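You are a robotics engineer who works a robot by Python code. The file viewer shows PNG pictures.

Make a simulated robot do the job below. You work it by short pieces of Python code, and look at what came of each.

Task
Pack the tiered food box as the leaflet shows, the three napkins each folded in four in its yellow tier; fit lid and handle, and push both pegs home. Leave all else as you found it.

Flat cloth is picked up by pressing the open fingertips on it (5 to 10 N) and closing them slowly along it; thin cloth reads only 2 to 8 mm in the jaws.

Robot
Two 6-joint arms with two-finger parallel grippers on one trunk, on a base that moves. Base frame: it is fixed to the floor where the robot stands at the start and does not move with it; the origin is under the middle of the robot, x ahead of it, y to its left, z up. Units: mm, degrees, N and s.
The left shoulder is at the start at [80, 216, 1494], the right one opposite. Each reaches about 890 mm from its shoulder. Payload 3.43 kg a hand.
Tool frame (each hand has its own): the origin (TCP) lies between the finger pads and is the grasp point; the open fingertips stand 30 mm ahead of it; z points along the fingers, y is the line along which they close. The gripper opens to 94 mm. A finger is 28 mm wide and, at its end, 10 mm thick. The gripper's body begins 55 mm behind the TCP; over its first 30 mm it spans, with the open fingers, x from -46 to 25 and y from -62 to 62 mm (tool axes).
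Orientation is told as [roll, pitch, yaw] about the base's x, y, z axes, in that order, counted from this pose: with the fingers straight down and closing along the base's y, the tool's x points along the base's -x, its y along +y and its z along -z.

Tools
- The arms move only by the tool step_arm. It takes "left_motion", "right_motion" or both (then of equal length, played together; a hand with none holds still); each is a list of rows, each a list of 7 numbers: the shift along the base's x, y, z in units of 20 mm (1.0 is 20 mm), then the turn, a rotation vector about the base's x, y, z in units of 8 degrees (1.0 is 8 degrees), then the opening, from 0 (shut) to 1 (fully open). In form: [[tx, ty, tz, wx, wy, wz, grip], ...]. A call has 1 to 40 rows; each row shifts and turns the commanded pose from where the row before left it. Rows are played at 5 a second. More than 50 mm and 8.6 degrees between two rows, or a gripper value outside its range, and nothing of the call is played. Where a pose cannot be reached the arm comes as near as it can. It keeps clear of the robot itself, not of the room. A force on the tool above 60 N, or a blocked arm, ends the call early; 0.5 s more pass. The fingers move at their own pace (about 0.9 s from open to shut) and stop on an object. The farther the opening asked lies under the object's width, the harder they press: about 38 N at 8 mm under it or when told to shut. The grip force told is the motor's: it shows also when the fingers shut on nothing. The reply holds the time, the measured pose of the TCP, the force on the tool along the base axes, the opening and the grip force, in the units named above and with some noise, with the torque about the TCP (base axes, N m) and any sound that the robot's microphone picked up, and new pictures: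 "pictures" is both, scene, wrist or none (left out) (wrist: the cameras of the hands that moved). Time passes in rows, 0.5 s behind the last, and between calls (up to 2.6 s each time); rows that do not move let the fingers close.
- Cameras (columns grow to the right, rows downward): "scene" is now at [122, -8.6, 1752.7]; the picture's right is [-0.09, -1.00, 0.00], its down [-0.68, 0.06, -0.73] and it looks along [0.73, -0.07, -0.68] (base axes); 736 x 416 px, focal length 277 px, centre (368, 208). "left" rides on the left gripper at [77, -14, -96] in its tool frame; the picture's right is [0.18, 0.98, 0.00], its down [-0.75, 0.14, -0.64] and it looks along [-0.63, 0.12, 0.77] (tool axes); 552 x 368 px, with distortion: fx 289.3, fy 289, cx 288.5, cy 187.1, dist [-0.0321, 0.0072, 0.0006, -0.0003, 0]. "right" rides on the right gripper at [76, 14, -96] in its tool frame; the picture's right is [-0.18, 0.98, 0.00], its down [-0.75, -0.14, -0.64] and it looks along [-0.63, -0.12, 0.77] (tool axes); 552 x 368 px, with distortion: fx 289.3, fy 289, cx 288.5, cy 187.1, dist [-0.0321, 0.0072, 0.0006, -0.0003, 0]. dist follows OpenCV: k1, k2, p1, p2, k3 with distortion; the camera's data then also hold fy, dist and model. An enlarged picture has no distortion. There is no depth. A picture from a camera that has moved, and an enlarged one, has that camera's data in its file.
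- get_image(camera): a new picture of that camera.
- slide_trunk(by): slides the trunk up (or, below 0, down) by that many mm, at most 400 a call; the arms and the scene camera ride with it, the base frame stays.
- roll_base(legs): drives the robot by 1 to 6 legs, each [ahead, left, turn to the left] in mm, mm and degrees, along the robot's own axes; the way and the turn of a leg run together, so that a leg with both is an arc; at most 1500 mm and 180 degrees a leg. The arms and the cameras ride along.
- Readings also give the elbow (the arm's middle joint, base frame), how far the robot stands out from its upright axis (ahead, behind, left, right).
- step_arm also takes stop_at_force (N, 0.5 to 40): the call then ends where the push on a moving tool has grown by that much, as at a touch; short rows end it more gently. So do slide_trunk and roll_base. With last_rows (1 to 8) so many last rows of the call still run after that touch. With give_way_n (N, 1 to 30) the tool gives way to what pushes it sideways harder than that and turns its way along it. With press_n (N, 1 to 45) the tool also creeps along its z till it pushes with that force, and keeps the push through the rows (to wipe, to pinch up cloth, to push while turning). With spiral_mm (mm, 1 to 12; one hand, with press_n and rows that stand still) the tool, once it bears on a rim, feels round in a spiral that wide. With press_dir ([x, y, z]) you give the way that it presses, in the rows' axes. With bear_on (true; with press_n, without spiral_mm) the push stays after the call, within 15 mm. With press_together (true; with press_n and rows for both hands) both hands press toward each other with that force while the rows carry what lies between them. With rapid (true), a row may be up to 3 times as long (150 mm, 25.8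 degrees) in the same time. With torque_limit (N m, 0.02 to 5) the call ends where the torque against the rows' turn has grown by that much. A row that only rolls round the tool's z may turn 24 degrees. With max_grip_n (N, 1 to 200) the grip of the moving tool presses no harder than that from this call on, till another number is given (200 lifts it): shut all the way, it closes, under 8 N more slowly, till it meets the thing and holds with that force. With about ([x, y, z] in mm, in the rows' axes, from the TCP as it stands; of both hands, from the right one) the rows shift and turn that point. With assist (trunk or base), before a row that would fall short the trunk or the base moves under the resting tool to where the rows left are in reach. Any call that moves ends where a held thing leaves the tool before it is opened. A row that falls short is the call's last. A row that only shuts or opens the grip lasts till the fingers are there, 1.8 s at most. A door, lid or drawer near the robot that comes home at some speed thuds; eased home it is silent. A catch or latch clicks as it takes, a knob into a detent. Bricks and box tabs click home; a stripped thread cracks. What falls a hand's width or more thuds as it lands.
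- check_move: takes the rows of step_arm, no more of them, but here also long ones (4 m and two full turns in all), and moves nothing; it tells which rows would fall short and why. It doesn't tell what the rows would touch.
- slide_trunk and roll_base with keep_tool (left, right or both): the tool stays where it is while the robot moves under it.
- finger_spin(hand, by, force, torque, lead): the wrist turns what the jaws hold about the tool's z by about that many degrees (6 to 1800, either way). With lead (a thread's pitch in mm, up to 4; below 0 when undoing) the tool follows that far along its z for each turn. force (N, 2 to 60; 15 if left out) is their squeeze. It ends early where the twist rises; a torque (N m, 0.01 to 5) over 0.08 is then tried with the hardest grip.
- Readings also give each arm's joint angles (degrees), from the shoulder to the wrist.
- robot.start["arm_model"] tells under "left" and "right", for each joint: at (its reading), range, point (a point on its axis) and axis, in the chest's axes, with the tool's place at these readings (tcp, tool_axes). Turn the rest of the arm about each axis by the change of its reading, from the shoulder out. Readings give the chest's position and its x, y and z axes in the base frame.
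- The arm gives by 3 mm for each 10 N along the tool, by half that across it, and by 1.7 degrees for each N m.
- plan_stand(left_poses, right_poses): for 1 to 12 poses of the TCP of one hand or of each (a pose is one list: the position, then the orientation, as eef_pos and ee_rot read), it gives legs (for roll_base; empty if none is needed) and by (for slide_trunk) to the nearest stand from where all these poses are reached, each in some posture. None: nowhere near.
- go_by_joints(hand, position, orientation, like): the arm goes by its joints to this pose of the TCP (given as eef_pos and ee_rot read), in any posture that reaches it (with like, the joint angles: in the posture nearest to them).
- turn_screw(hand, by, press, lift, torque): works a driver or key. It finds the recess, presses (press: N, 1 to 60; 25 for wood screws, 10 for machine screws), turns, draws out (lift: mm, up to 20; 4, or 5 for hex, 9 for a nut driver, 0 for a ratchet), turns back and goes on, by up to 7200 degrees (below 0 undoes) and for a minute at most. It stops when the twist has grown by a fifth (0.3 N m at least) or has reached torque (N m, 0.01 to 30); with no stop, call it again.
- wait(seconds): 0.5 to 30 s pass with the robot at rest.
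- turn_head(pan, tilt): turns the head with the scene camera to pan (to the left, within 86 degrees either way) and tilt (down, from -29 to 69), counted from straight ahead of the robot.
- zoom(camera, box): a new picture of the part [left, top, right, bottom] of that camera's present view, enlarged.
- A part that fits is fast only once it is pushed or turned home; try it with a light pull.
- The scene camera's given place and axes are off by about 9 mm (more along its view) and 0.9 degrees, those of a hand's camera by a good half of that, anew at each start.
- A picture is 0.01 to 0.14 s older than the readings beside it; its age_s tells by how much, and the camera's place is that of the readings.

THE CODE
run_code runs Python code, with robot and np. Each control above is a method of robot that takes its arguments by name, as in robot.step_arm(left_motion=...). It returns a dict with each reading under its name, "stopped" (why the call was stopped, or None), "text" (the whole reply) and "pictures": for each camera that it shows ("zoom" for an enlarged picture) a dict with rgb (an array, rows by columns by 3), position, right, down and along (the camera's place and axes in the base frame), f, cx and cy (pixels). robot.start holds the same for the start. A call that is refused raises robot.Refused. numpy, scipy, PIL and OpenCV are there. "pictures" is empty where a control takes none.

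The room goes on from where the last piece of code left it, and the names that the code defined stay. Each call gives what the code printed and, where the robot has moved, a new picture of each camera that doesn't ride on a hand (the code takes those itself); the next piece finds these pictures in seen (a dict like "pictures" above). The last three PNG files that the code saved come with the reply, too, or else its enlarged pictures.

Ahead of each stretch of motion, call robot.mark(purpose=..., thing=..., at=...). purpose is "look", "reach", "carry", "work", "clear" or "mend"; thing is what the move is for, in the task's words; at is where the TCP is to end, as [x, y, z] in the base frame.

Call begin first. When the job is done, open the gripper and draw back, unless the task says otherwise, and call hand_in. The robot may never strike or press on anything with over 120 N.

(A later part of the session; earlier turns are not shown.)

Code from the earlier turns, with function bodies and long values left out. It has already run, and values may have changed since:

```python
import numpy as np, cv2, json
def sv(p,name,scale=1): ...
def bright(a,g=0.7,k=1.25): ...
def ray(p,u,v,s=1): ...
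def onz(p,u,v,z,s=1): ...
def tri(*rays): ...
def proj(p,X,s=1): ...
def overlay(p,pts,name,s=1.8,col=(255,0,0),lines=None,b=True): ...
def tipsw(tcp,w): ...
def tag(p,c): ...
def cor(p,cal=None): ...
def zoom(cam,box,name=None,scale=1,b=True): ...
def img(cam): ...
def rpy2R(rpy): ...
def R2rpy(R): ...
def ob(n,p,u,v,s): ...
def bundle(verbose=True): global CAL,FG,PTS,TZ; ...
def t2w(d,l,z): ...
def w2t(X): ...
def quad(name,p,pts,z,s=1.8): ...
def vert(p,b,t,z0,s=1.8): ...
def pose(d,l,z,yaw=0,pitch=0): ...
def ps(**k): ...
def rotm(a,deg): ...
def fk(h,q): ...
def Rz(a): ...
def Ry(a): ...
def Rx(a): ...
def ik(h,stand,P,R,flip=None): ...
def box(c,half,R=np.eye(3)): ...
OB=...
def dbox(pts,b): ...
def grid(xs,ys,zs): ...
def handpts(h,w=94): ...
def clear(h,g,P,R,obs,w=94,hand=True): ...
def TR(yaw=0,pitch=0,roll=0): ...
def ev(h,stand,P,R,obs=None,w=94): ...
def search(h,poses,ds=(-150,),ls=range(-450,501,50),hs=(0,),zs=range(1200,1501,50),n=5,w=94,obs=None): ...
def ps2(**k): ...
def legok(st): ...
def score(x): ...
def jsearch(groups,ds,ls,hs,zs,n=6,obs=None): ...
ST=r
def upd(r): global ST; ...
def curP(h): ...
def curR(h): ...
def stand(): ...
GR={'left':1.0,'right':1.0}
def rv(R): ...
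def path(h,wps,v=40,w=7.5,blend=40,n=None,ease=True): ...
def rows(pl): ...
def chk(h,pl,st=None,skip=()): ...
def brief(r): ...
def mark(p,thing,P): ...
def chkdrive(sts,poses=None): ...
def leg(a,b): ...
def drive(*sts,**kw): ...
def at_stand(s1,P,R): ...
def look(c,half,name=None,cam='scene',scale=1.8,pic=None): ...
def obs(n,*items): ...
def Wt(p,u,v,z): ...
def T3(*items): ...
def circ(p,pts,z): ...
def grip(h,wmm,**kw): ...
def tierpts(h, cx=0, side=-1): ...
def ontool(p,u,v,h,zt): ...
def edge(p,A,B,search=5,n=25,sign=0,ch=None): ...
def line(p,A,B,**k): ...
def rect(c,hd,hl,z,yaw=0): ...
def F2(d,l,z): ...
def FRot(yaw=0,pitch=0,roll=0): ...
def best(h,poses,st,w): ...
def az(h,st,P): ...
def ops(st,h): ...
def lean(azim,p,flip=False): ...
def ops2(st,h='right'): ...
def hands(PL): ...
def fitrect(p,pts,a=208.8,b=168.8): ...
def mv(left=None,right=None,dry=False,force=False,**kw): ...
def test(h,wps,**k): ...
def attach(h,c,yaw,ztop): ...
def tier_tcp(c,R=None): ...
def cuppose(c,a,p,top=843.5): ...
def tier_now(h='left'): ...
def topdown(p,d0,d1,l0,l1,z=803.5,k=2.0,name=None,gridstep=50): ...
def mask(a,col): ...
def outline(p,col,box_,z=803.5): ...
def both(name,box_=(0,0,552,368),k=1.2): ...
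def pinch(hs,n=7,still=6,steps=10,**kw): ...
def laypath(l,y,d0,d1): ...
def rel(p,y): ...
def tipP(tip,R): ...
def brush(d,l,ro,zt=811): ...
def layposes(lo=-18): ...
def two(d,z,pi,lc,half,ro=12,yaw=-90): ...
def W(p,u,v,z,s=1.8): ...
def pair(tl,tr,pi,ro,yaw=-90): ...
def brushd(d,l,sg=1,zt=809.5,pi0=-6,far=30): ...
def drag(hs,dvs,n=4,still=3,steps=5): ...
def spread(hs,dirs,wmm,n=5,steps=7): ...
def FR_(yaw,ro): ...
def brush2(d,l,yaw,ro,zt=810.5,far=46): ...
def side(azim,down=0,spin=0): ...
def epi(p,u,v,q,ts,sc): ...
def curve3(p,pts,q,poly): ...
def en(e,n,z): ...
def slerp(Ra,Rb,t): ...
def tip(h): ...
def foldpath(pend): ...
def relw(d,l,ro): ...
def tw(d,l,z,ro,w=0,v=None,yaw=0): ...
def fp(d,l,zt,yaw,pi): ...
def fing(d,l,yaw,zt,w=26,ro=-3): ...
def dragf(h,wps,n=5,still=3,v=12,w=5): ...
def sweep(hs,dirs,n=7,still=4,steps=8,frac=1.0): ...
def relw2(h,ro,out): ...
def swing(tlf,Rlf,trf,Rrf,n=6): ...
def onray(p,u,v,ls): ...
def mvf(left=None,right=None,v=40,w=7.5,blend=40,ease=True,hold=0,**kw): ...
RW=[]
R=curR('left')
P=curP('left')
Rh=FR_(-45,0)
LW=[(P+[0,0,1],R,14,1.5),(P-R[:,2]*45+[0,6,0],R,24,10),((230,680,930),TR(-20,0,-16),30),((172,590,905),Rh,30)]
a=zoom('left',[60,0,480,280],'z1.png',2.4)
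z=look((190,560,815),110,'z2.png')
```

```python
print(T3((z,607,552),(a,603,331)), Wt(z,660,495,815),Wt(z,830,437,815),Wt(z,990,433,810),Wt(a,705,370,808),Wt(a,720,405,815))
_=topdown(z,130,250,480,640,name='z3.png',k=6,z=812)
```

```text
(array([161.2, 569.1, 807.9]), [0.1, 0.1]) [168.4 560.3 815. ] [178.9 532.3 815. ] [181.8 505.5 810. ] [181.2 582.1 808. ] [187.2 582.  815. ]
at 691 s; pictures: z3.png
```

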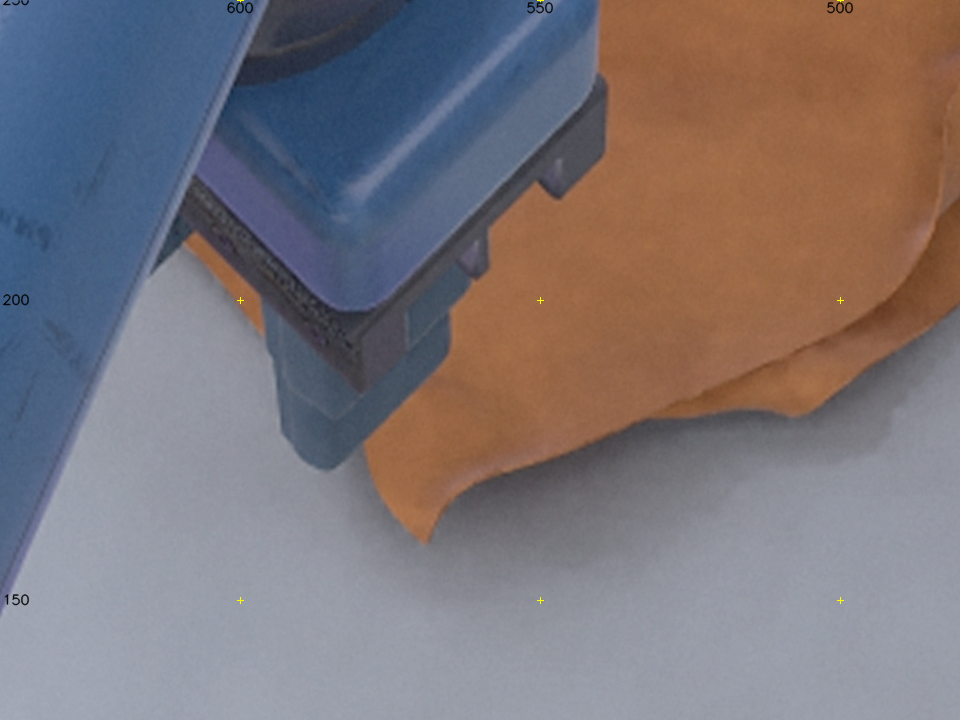

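```python
LW=[(*fing(169,568,-75,840,w=30),),(*fing(170,567,-80,805,w=30),9)]
r=mv(left=LW,v=18,quiet=True)
r=upd(robot.step_arm(left_motion=[[0,0,0,0,0,0,GR['left']]]*4,press_n=5,bear_on=True)); brief(r)
Rr=curR('right')
r=mv(right=[(tipP((314,394,834),Rr),Rr,0)],v=7,quiet=True)
a=zoom('left',[60,0,480,280],'z1.png',2.4)
z=look((230,520,815),160,'z2.png')
```

```text
t693 
 l P[152.5 563.7 835.5] rot[ -3.4   0.2 -80.2] F[-0.6  1.  -0.2] T[-0.24, 0.15, 0.01] w30.0 g0
 r P[292. 408. 848.] rot[31.9 -0.5  0.2] F[-1.4  0.8  0.8] T[-0.2, -0.13, -0.3] w1.9 g38
 stand [-255.6  550.4   -0.6 1431. ] ["left joints allow a turn about the tool's z of: [120.0, -220.0]"]
t694 
 l P[152.5 563.6 832.7] rot[ -3.    0.1 -80.1] F[-0.7  0.8  7. ] T[0.06, 0.06, -0.05] w30.0 g0
 r P[291.6 408.2 848.4] rot[31.9 -0.5  0.2] F[-1.4  0.7  0.9] T[-0.2, -0.13, -0.3] w1.9 g38
 stand [-256.5  550.6   -0.6 1431.1] ["left joints allow a turn about the tool's z of: [120.0, -220.0]"]
t696 
 l P[153.2 562.1 832.6] rot[ -2.9  -0.1 -80.3] F[ 0.4 -2.1  5. ] T[-0.23, -0.11, -0.21] w30.0 g0
 r P[312.7 379.4 858.8] rot[32.  -0.4  0.2] F[-4.3  3.8 -0.5] T[-0.41, -0.15, -0.38] w1.9 g38
 stand [-256.6  550.6   -0.6 1431. ] ["right joints allow a turn about the tool's z of: [180.0, -160.0]"]
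at 696 s; pictures: scene, z1.png, z2.png
```

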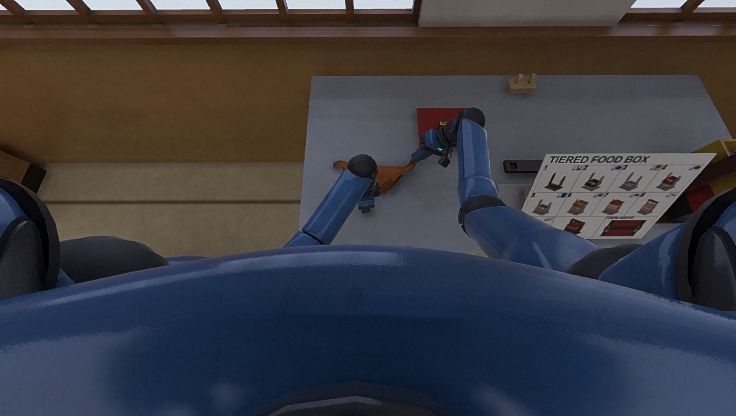

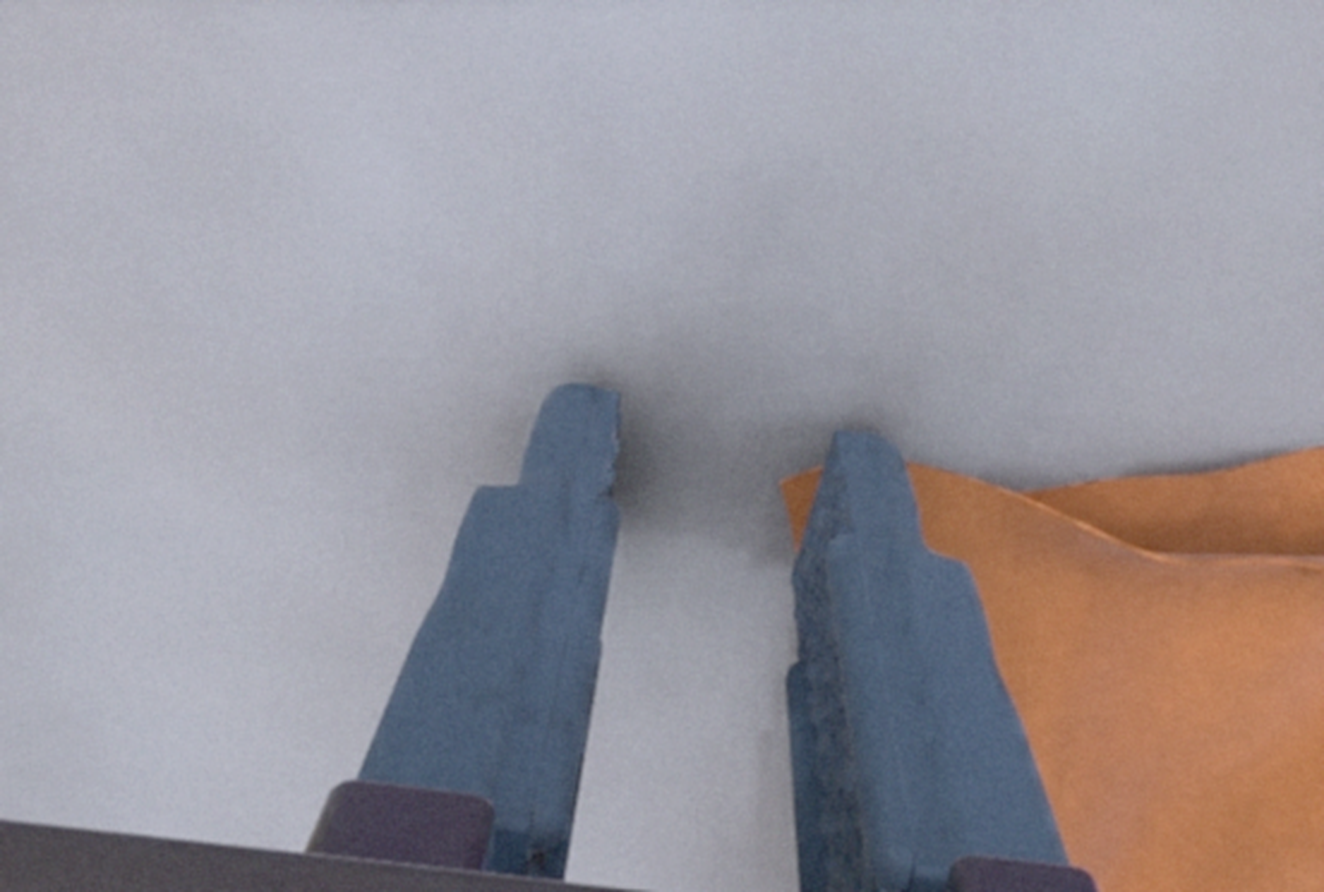

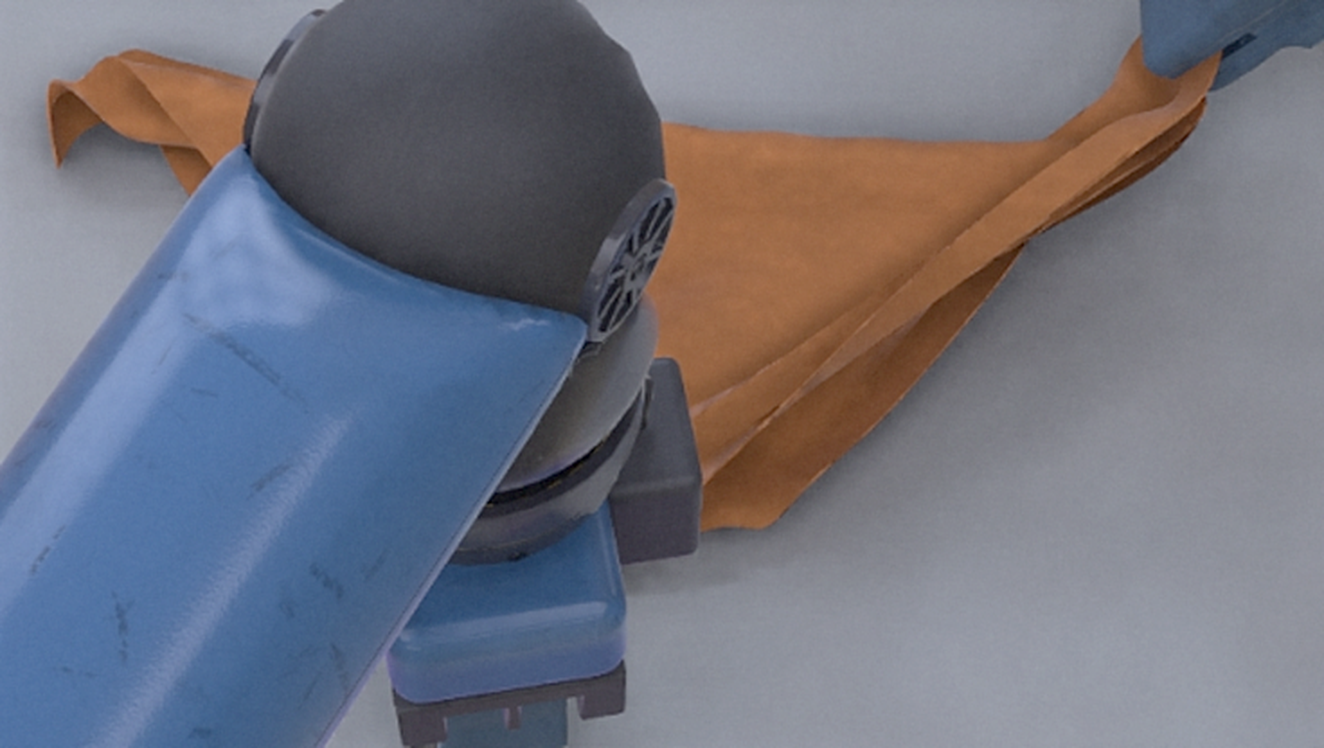

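```python
import inspect
print(curP('left'),curP('right'),stand())
a,b=both('x.png')
p=look((250,540,803),220,'y.png')
```

```text
[153.2 562.1 832.6] [312.7 379.4 858.8] (np.float64(-256.6044903239262), np.float64(550.5576997232139), np.float64(-0.6219885327246111), np.float64(1431.0))
at 696 s; pictures: x.png, y.png
```

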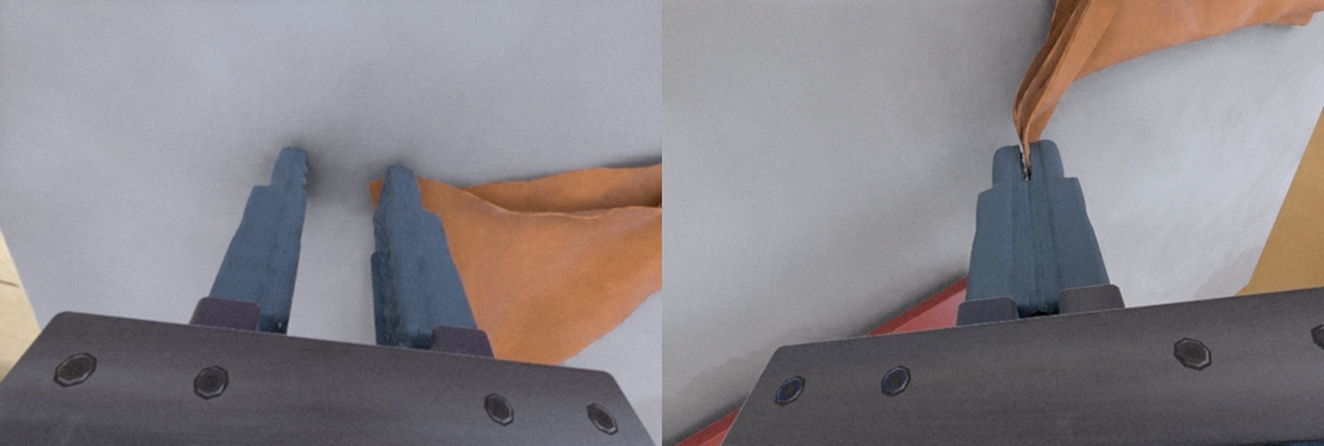

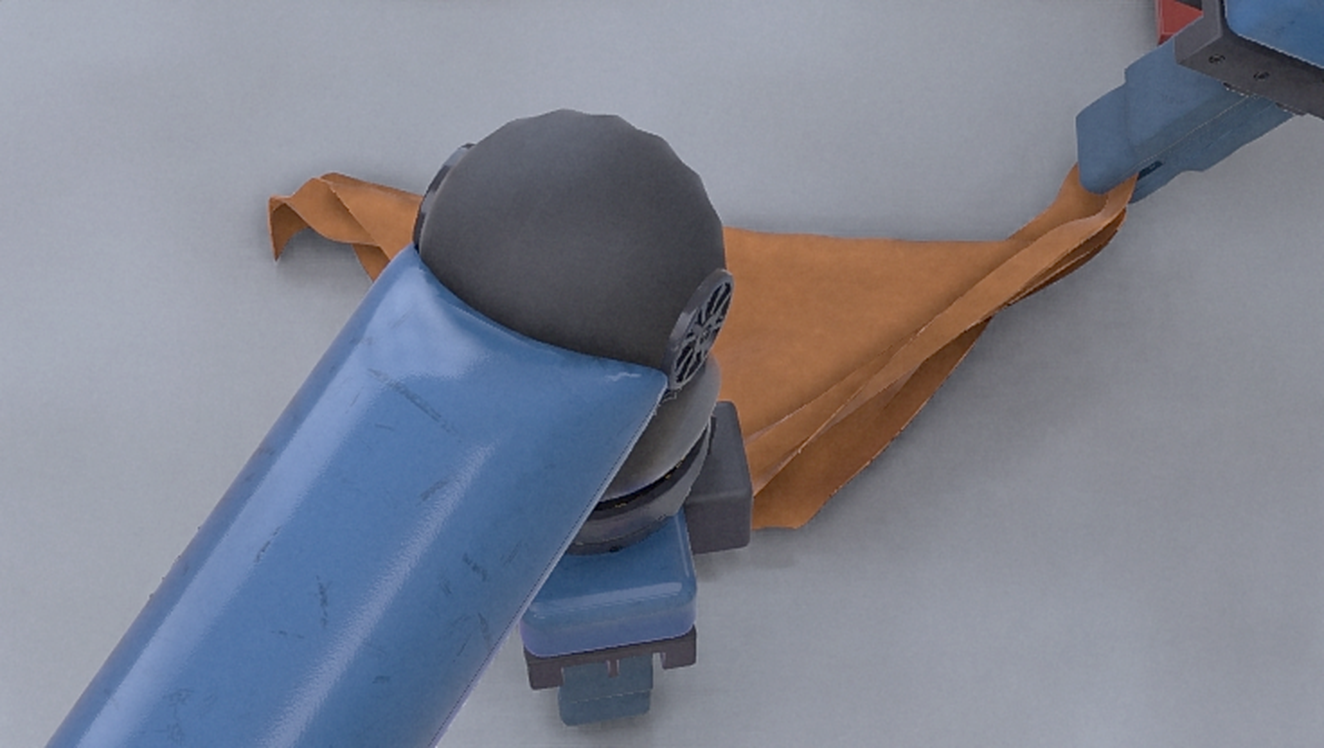

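```python
a=zoom('left',(0,0,552,368))
topdown(a,110,330,430,680,name='x.png',k=3.5,z=804)
b=zoom('left',(230,60,552,275),'y.png',2.4)
print(ST['left_grip_width'],ST['right_grip_width'],GR)
```

```text
30.0 1.9 {'left': np.float64(0.3191489361702128), 'right': np.float64(0.0)}
at 696 s; pictures: x.png, y.png
```

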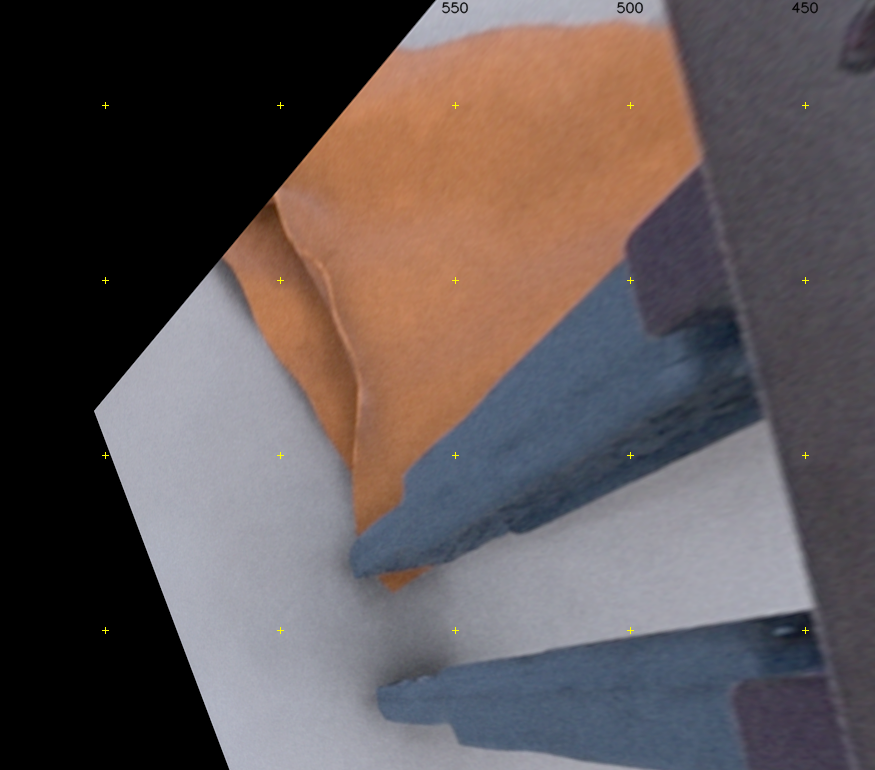

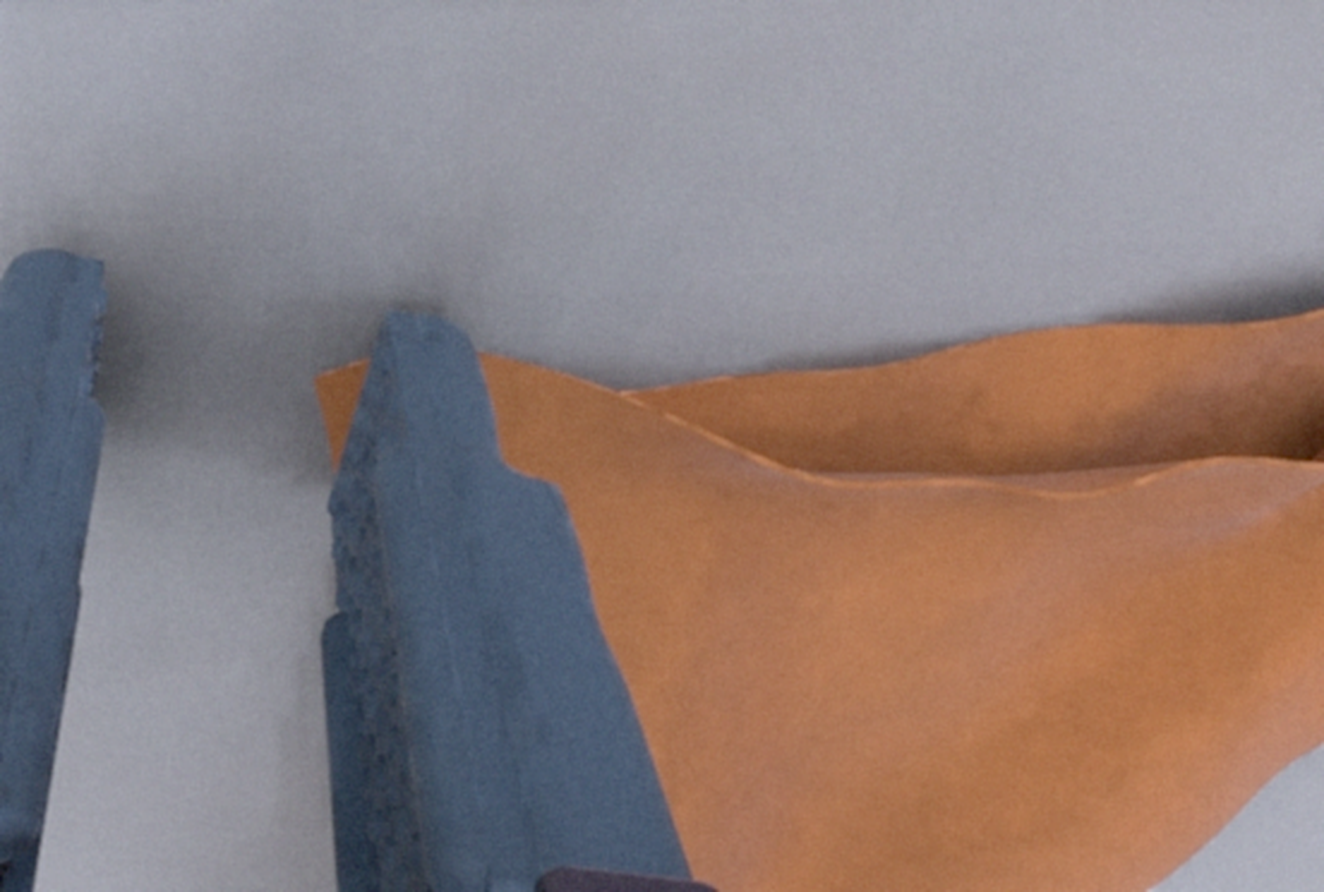

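```python
yaw=-52; R=FR_(yaw,1.4); ey=R[:,1]*[1,1,0]; ex=-R[:,0]*[1,1,0]
C=np.array([161,567,0.])
P=C+ey*(18-20)+ex*13+[0,0,862]
print(P,ey,ex)
mark('mend','orange napkin',P)
Pl=curP('left'); Pr=curP('right')
r=mv(left=[(Pl+[0,0,1],None,30,1),(Pl+[0,0,14],None,32,6),(P,R,40,10)],right=[(Pr+[-6,7,0],None,0,5),(Pr+[-7,8,0],None,0,1)],v=10,w=6,quiet=True)
a=zoom('left',(0,0,552,368))
topdown(a,110,330,430,680,name='x.png',k=3.5,z=804)
b=zoom('left',(160,20,552,281),'y.png',2.4)
```

```text
[167.4 555.5 862. ] [0.8 0.6 0. ] [ 0.6 -0.8 -0. ]
t698 
 l P[166.3 556.9 858.7] rot[  1.2   0.2 -51.7] F[-1.6  0.2 -1.5] T[-0.14, -0.05, -0.34] w38.9 g0
 r P[307.3 386.  859.2] rot[31.9 -0.5  0.2] F[-0.  -0.6  0.3] T[-0.07, 0.09, -0.03] w1.9 g38
 stand [-255.6  550.3   -0.6 1431. ] ["left joints allow a turn about the tool's z of: [150.0, -190.0]", "right joints allow a turn about the tool's z of: [180.0, -160.0]"]
at 698 s; pictures: scene, x.png, y.png
```

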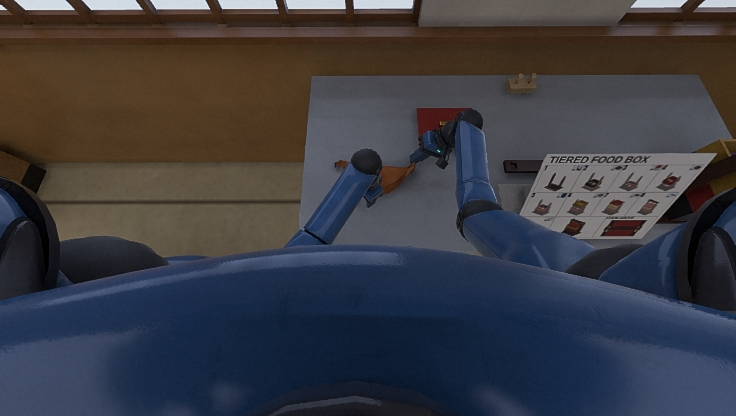

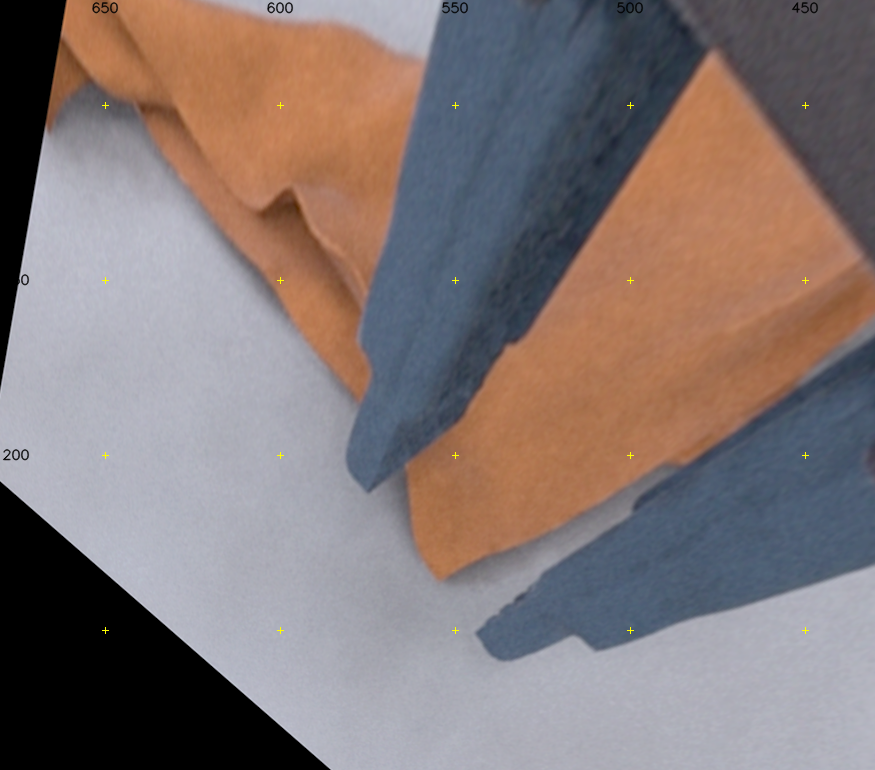

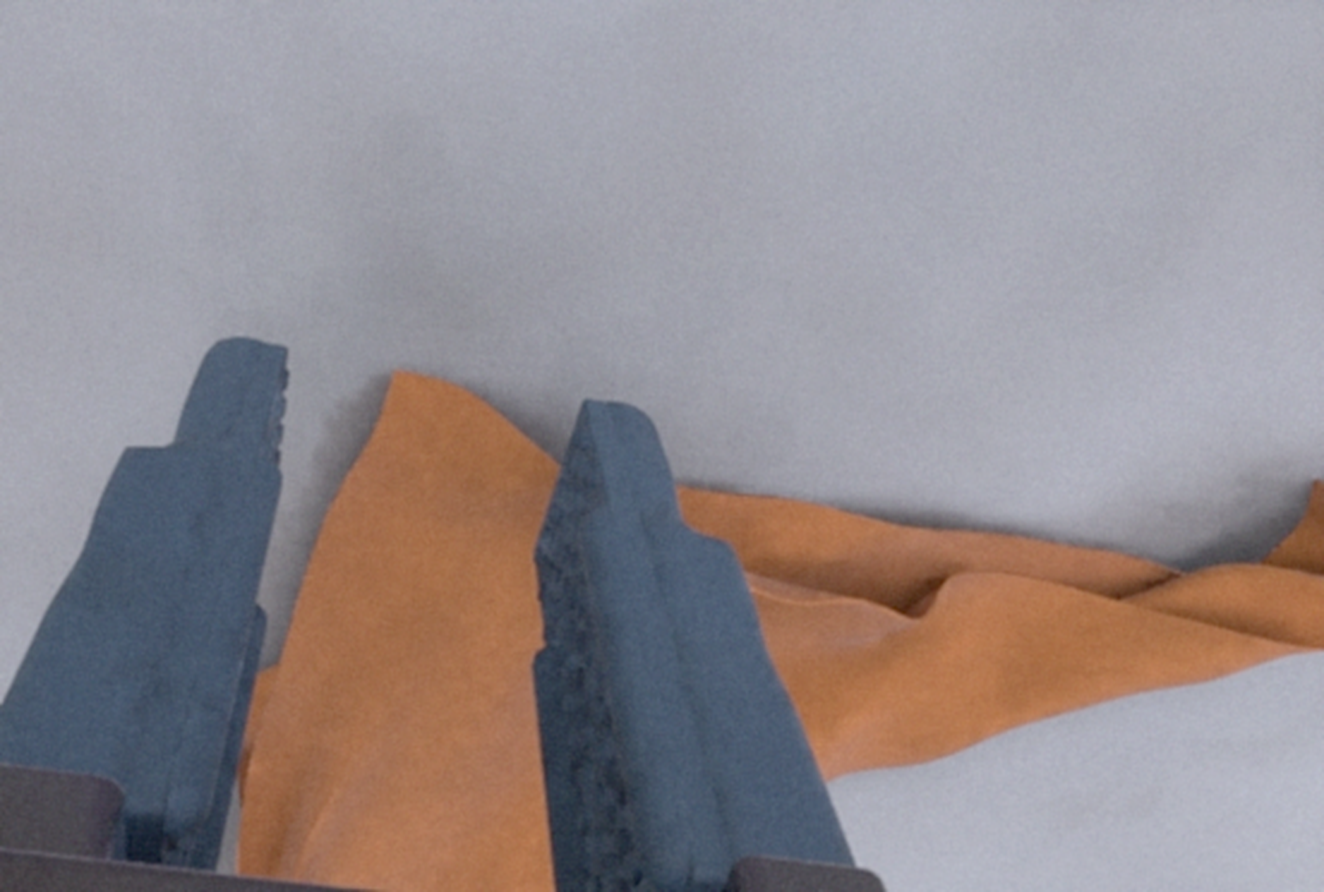

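```python
yaw=-62; R=FR_(yaw,1.4); ey=R[:,1]*[1,1,0]; ex=-R[:,0]*[1,1,0]
C=np.array([163,556,0.])
P=C+ey*(19-20)+ex*12+[0,0,834.5]
mark('reach','orange napkin',P)
r=mv(left=[(P+[0,0,10],R,40,8),(P,R,40,4)],v=8,w=6,quiet=True)
a=zoom('left',(0,0,552,368))
topdown(a,110,330,430,680,name='x.png',k=3.5,z=804)
b=zoom('left',(160,20,552,281),'y.png',2.4)
```

```text
t700 
 l P[167.6 545.2 834.2] rot[  1.2  -0.3 -62.1] F[ 1.1  0.1 -0.2] T[-0.07, 0.48, -0.06] w38.9 g0
 r P[307.3 386.  859.2] rot[31.9 -0.5  0.2] F[ 0.  -0.7  0.3] T[-0.06, 0.09, -0.03] w1.9 g38
 stand [-255.7  550.4   -0.6 1431. ] ["left joints allow a turn about the tool's z of: [140.0, -200.0]"]
at 700 s; pictures: scene, x.png, y.png
```

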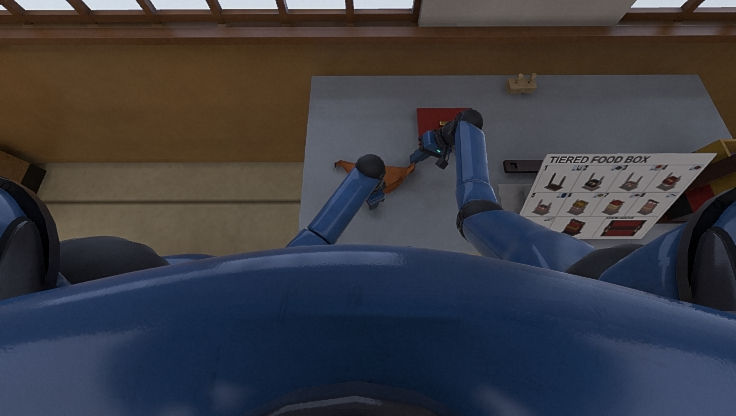

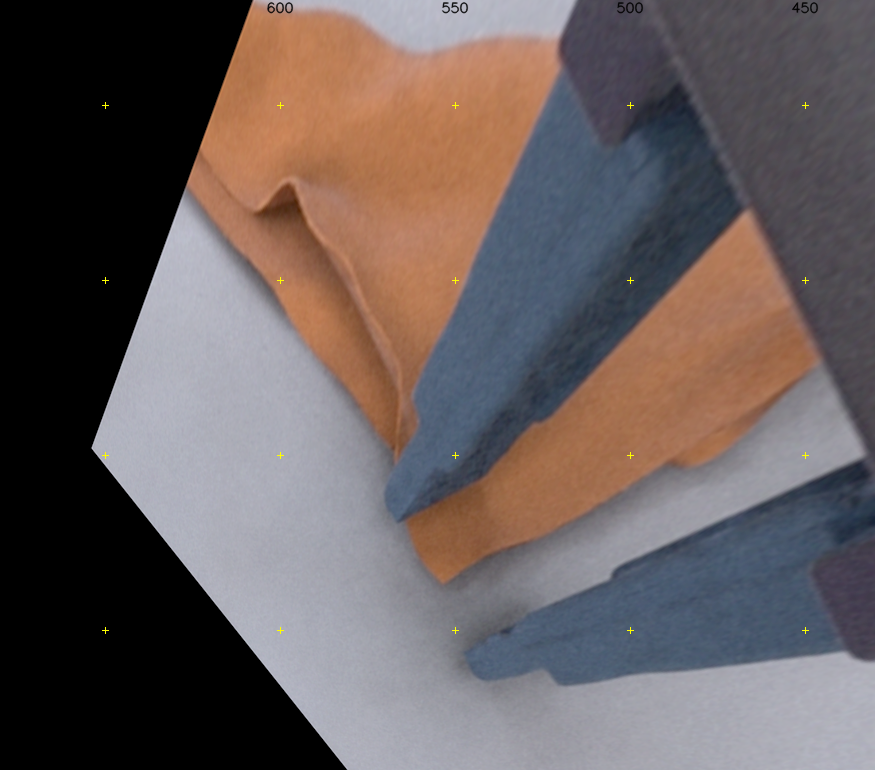

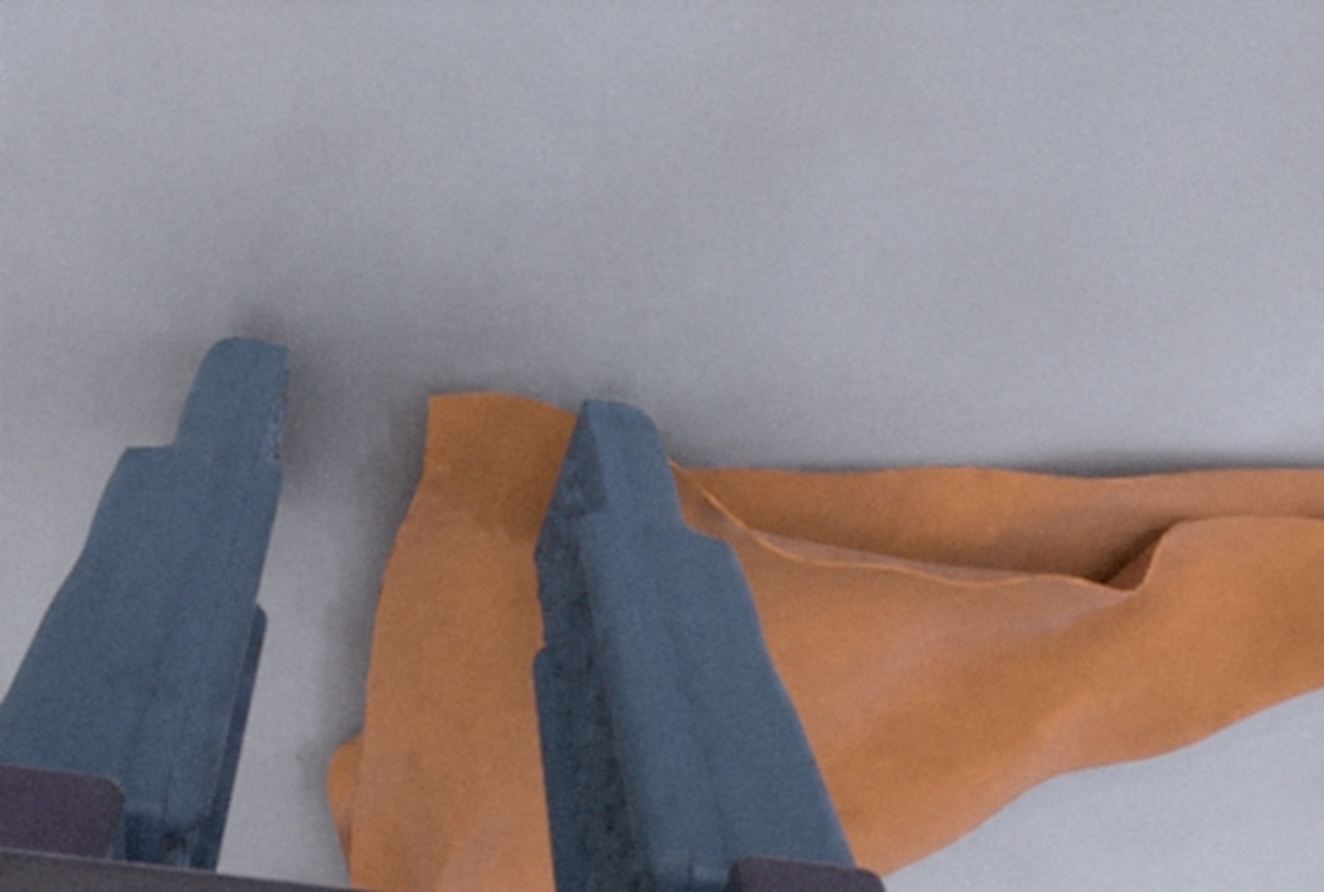

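```python
mark('work','orange napkin',P+ey*19)
r=sweep(['left'],[tuple(ey[:2])])
b=zoom('left',(160,20,552,281),'y.png',2.4)
```

```text
t704 
 l P[183.7 553.5 831.7] rot[  1.5  -0.4 -62.1] F[-1.2 -0.4  6.2] T[-0.08, 0.22, -0.21] w1.9 g38
 r P[306.7 385.9 859.6] rot[31.9 -0.5  0.2] F[ 0.1 -0.5  0.3] T[-0.06, 0.13, -0.06] w1.9 g38
 stand [-256.8  550.3   -0.6 1431. ] ["left joints allow a turn about the tool's z of: [140.0, -200.0]"]
at 704 s; pictures: scene, y.png
```

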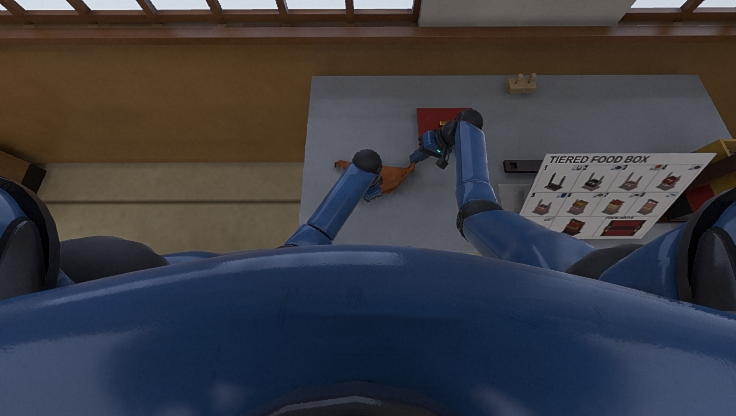

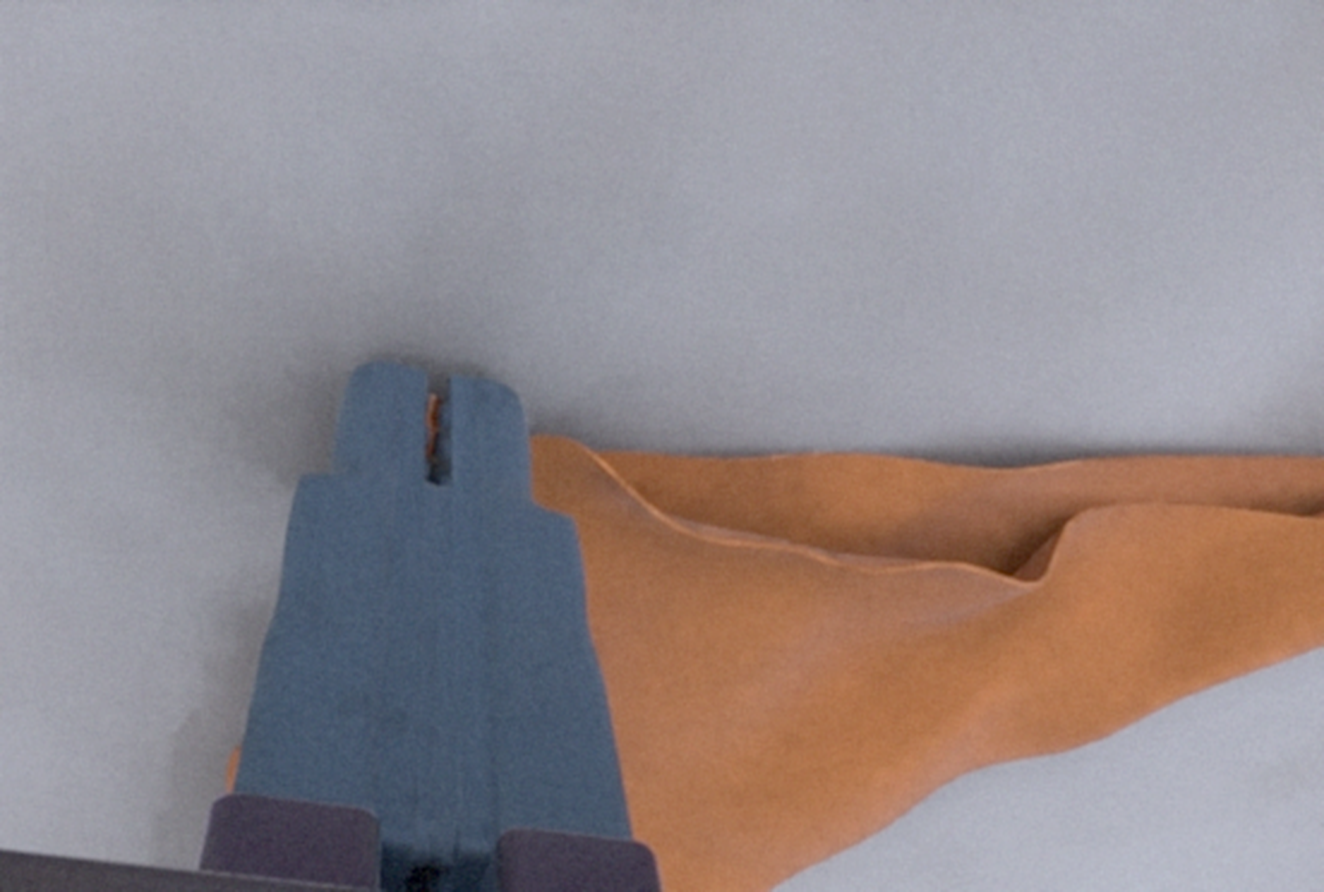

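```python
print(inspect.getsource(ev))
print(tip('left'),tip('right'),np.linalg.norm(tip('left')-tip('right')))
lc=560
for zs in (1431,1447,1465,1495):
    st=(-256.8,550.3,-0.6,zs); out=[]
    for d,z,pi in [(262,1085,22),(260,1052,17),(205,985,9),(112,938,3),(122,917,0),(234,813,-12)]:
        l_,r_=two(d,z,pi,lc,103,ro=6)
        out.append((np.round(ev('left',st,*l_,OB,0)[:2],0).tolist(),np.round(ev('right',st,*r_,OB,0)[:2],0).tolist()))
    print(zs,out)
```

```text
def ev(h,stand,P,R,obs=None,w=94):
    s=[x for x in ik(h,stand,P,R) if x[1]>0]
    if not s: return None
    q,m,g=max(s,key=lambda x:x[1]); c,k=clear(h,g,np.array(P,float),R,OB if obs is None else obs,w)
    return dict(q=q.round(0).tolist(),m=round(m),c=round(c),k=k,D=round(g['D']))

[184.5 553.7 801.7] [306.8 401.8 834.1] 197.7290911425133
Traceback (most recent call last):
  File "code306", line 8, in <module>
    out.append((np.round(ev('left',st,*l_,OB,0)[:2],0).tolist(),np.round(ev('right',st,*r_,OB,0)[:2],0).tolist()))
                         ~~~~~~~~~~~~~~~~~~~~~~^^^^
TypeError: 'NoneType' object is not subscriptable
at 704 s; pictures: none, as the robot has not moved
```

```python
def e2(h,st,P,R,w=0):
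    e=ev(h,st,P,R,OB,w); return None if e is None else (e['m'],e['c'],e['D'])
for lc in (560,590):
  for zs in (1431,1447,1465,1495):
    st=(-256.8,550.3,-0.6,zs); out=[]
    for d,z,pi in [(262,1085,22),(260,1052,17),(205,985,9),(112,938,3),(122,917,0),(234,813,-12)]:
        l_,r_=two(d,z,pi,lc,103,ro=6)
        out.append((e2('left',st,*l_),e2('right',st,*r_)))
    print(lc,zs,out)
```

```text
560 1431 [(None, None), (None, (1, 217, 414)), ((2, 206, 412), (2, 206, 421)), ((4, 163, 386), (4, 163, 394)), ((5, 143, 415), (5, 143, 423)), ((18, 34, 606), (19, 34, 612))]
560 1447 [((2, 231, 386), (2, 233, 395)), ((3, 227, 412), (3, 229, 420)), ((5, 208, 421), (5, 208, 429)), ((7, 163, 397), (7, 163, 404)), ((8, 143, 426), (8, 143, 434)), ((21, 34, 616), (22, 34, 623))]
560 1465 [((5, 245, 393), (6, 247, 402)), ((6, 241, 420), (6, 243, 428)), ((8, 208, 431), (9, 208, 439)), ((10, 163, 409), (11, 163, 417)), ((11, 143, 439), (11, 143, 446)), ((25, 34, 628), (26, 34, 635))]
560 1495 [((11, 270, 407), (11, 271, 415)), ((11, 267, 434), (12, 268, 442)), ((14, 208, 449), (14, 208, 457)), ((16, 163, 431), (16, 163, 438)), ((16, 143, 461), (17, 143, 468)), ((32, 34, 649), (34, 34, 655))]
590 1431 [(None, (0, 224, 398)), (None, (1, 219, 422)), ((1, 206, 408), (3, 207, 429)), ((3, 163, 381), (5, 163, 402)), ((4, 143, 411), (6, 143, 431)), ((17, 34, 603), (20, 34, 618))]
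590 1447 [((1, 230, 381), (3, 235, 404)), ((2, 226, 407), (4, 231, 428)), ((4, 208, 416), (6, 208, 437)), ((7, 163, 392), (8, 163, 413)), ((7, 143, 422), (9, 143, 442)), ((20, 34, 613), (24, 34, 628))]
590 1465 [((5, 244, 388), (6, 248, 410)), ((5, 241, 415), (7, 245, 436)), ((8, 208, 427), (9, 208, 447)), ((10, 163, 405), (11, 163, 425)), ((10, 143, 435), (12, 143, 454)), ((24, 34, 625), (28, 34, 640))]
590 1495 [((10, 269, 402), (11, 272, 423)), ((11, 266, 430), (12, 269, 450)), ((13, 208, 445), (14, 208, 464)), ((15, 163, 427), (16, 163, 446)), ((16, 143, 457), (17, 143, 475)), ((31, 34, 646), (35, 34, 660))]
at 704 s; pictures: none, as the robot has not moved
```

```python
lc=570
l_,r_=pair((262,lc+103,1085),(262,lc-103,1072),21,5)
mark('carry','orange napkin',l_[0])
r=upd(robot.slide_trunk(by=50)); brief(r)
LW,RW=swing((262,lc+103,1085),l_[1],(262,lc-103,1072),r_[1],n=6)
PL=mv(left=LW,right=RW,v=22,w=6,dry=True); print(hands(PL))
```

```text
t705 
 l P[184.6 554.2 878. ] rot[  1.3  -0.1 -62.1] F[1.5 1.6 0.2] T[-0.15, 0.28, -0.1] w1.9 g38
 r P[307.5 385.7 908.2] rot[31.9 -0.5  0.2] F[-1.2  1.1 -0.7] T[-0.26, -0.16, -0.01] w1.9 g38
 stand [-254.8  550.4   -0.6 1480.9] 
left rows 17 clear (75, 'table', 0) margin 7 D 573 qend [-11.0, 9.0, 0.0, 121.0, 0.0, -108.0, -77.0]
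right rows 17 clear (96, 'table', 0) margin 10 D 629 qend [-18.0, 10.0, 0.0, 117.0, -2.0, -105.0, 108.0]
every row is in reach
(78, 17)
at 705 s; pictures: scene
```

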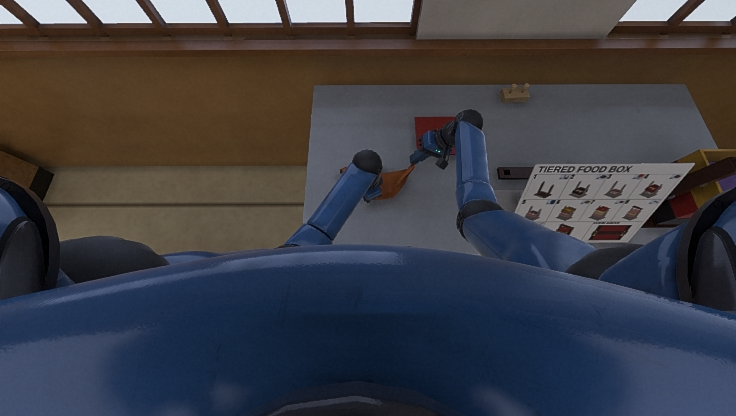

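```python
r=mv(left=LW,right=RW,v=22,w=6,quiet=True,hold=2)
a,b=both('x.png')
p=look((262,570,960),260,'y.png')
```

```text
t709 
 l P[ 250.4  675.8 1112.9] rot[ 21.1  -4.9 -89.9] F[ 0.3 -0.7 -0.4] T[0.06, 0.06, -0.19] w1.9 g38
 r P[ 250.6  465.4 1100.5] rot[ 21.    5.1 -90. ] F[ 0.4 -0.7 -1.1] T[0.0, -0.04, 0.01] w2.2 g38
 stand [-255.6  550.6   -0.6 1480.9] ["left joints allow a turn about the tool's z of: [90.0, -250.0]", "right joints allow a turn about the tool's z of: [60.0, -280.0]"]
at 711 s; pictures: scene, x.png, y.png
```

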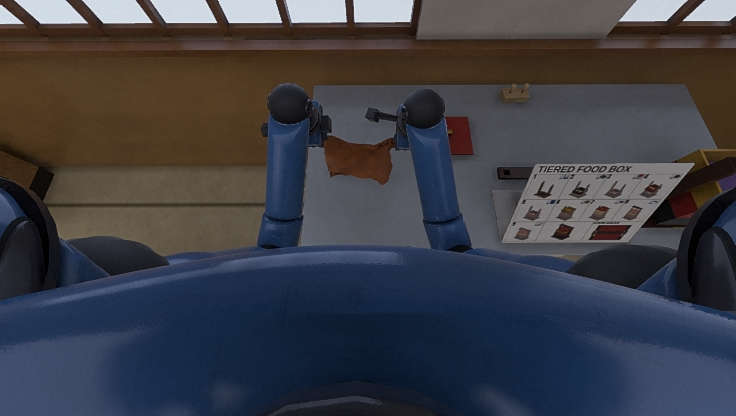

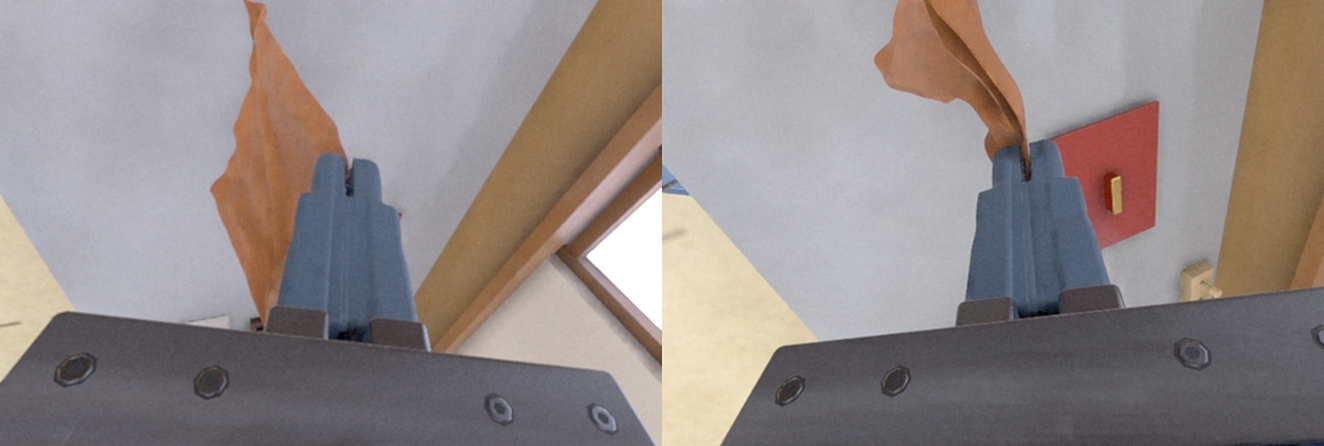

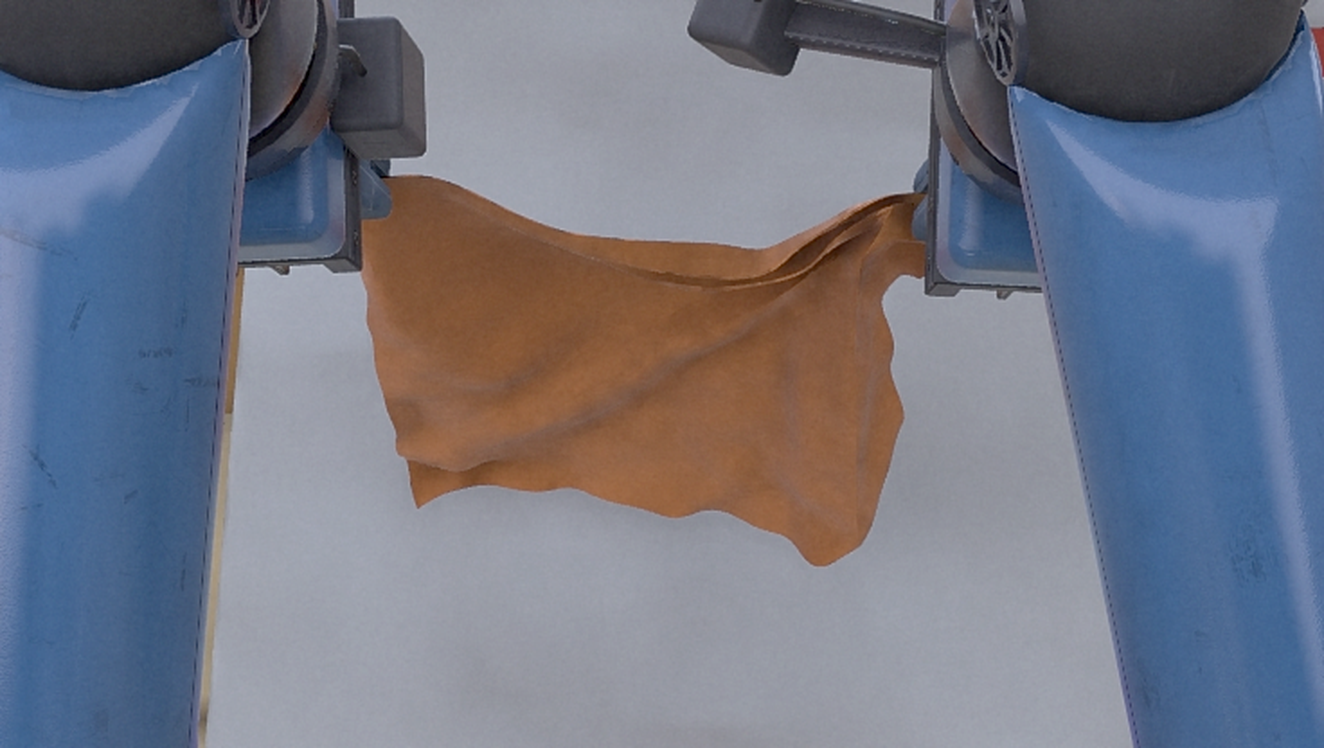

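```python
p=look((240,510,900),110,'x.png')
a=zoom('left',(120,0,400,290),'y.png',2.4)
b=zoom('right',(150,0,390,160),'z.png',2.4)
```

```text
at 711 s; pictures: x.png, y.png, z.png
```

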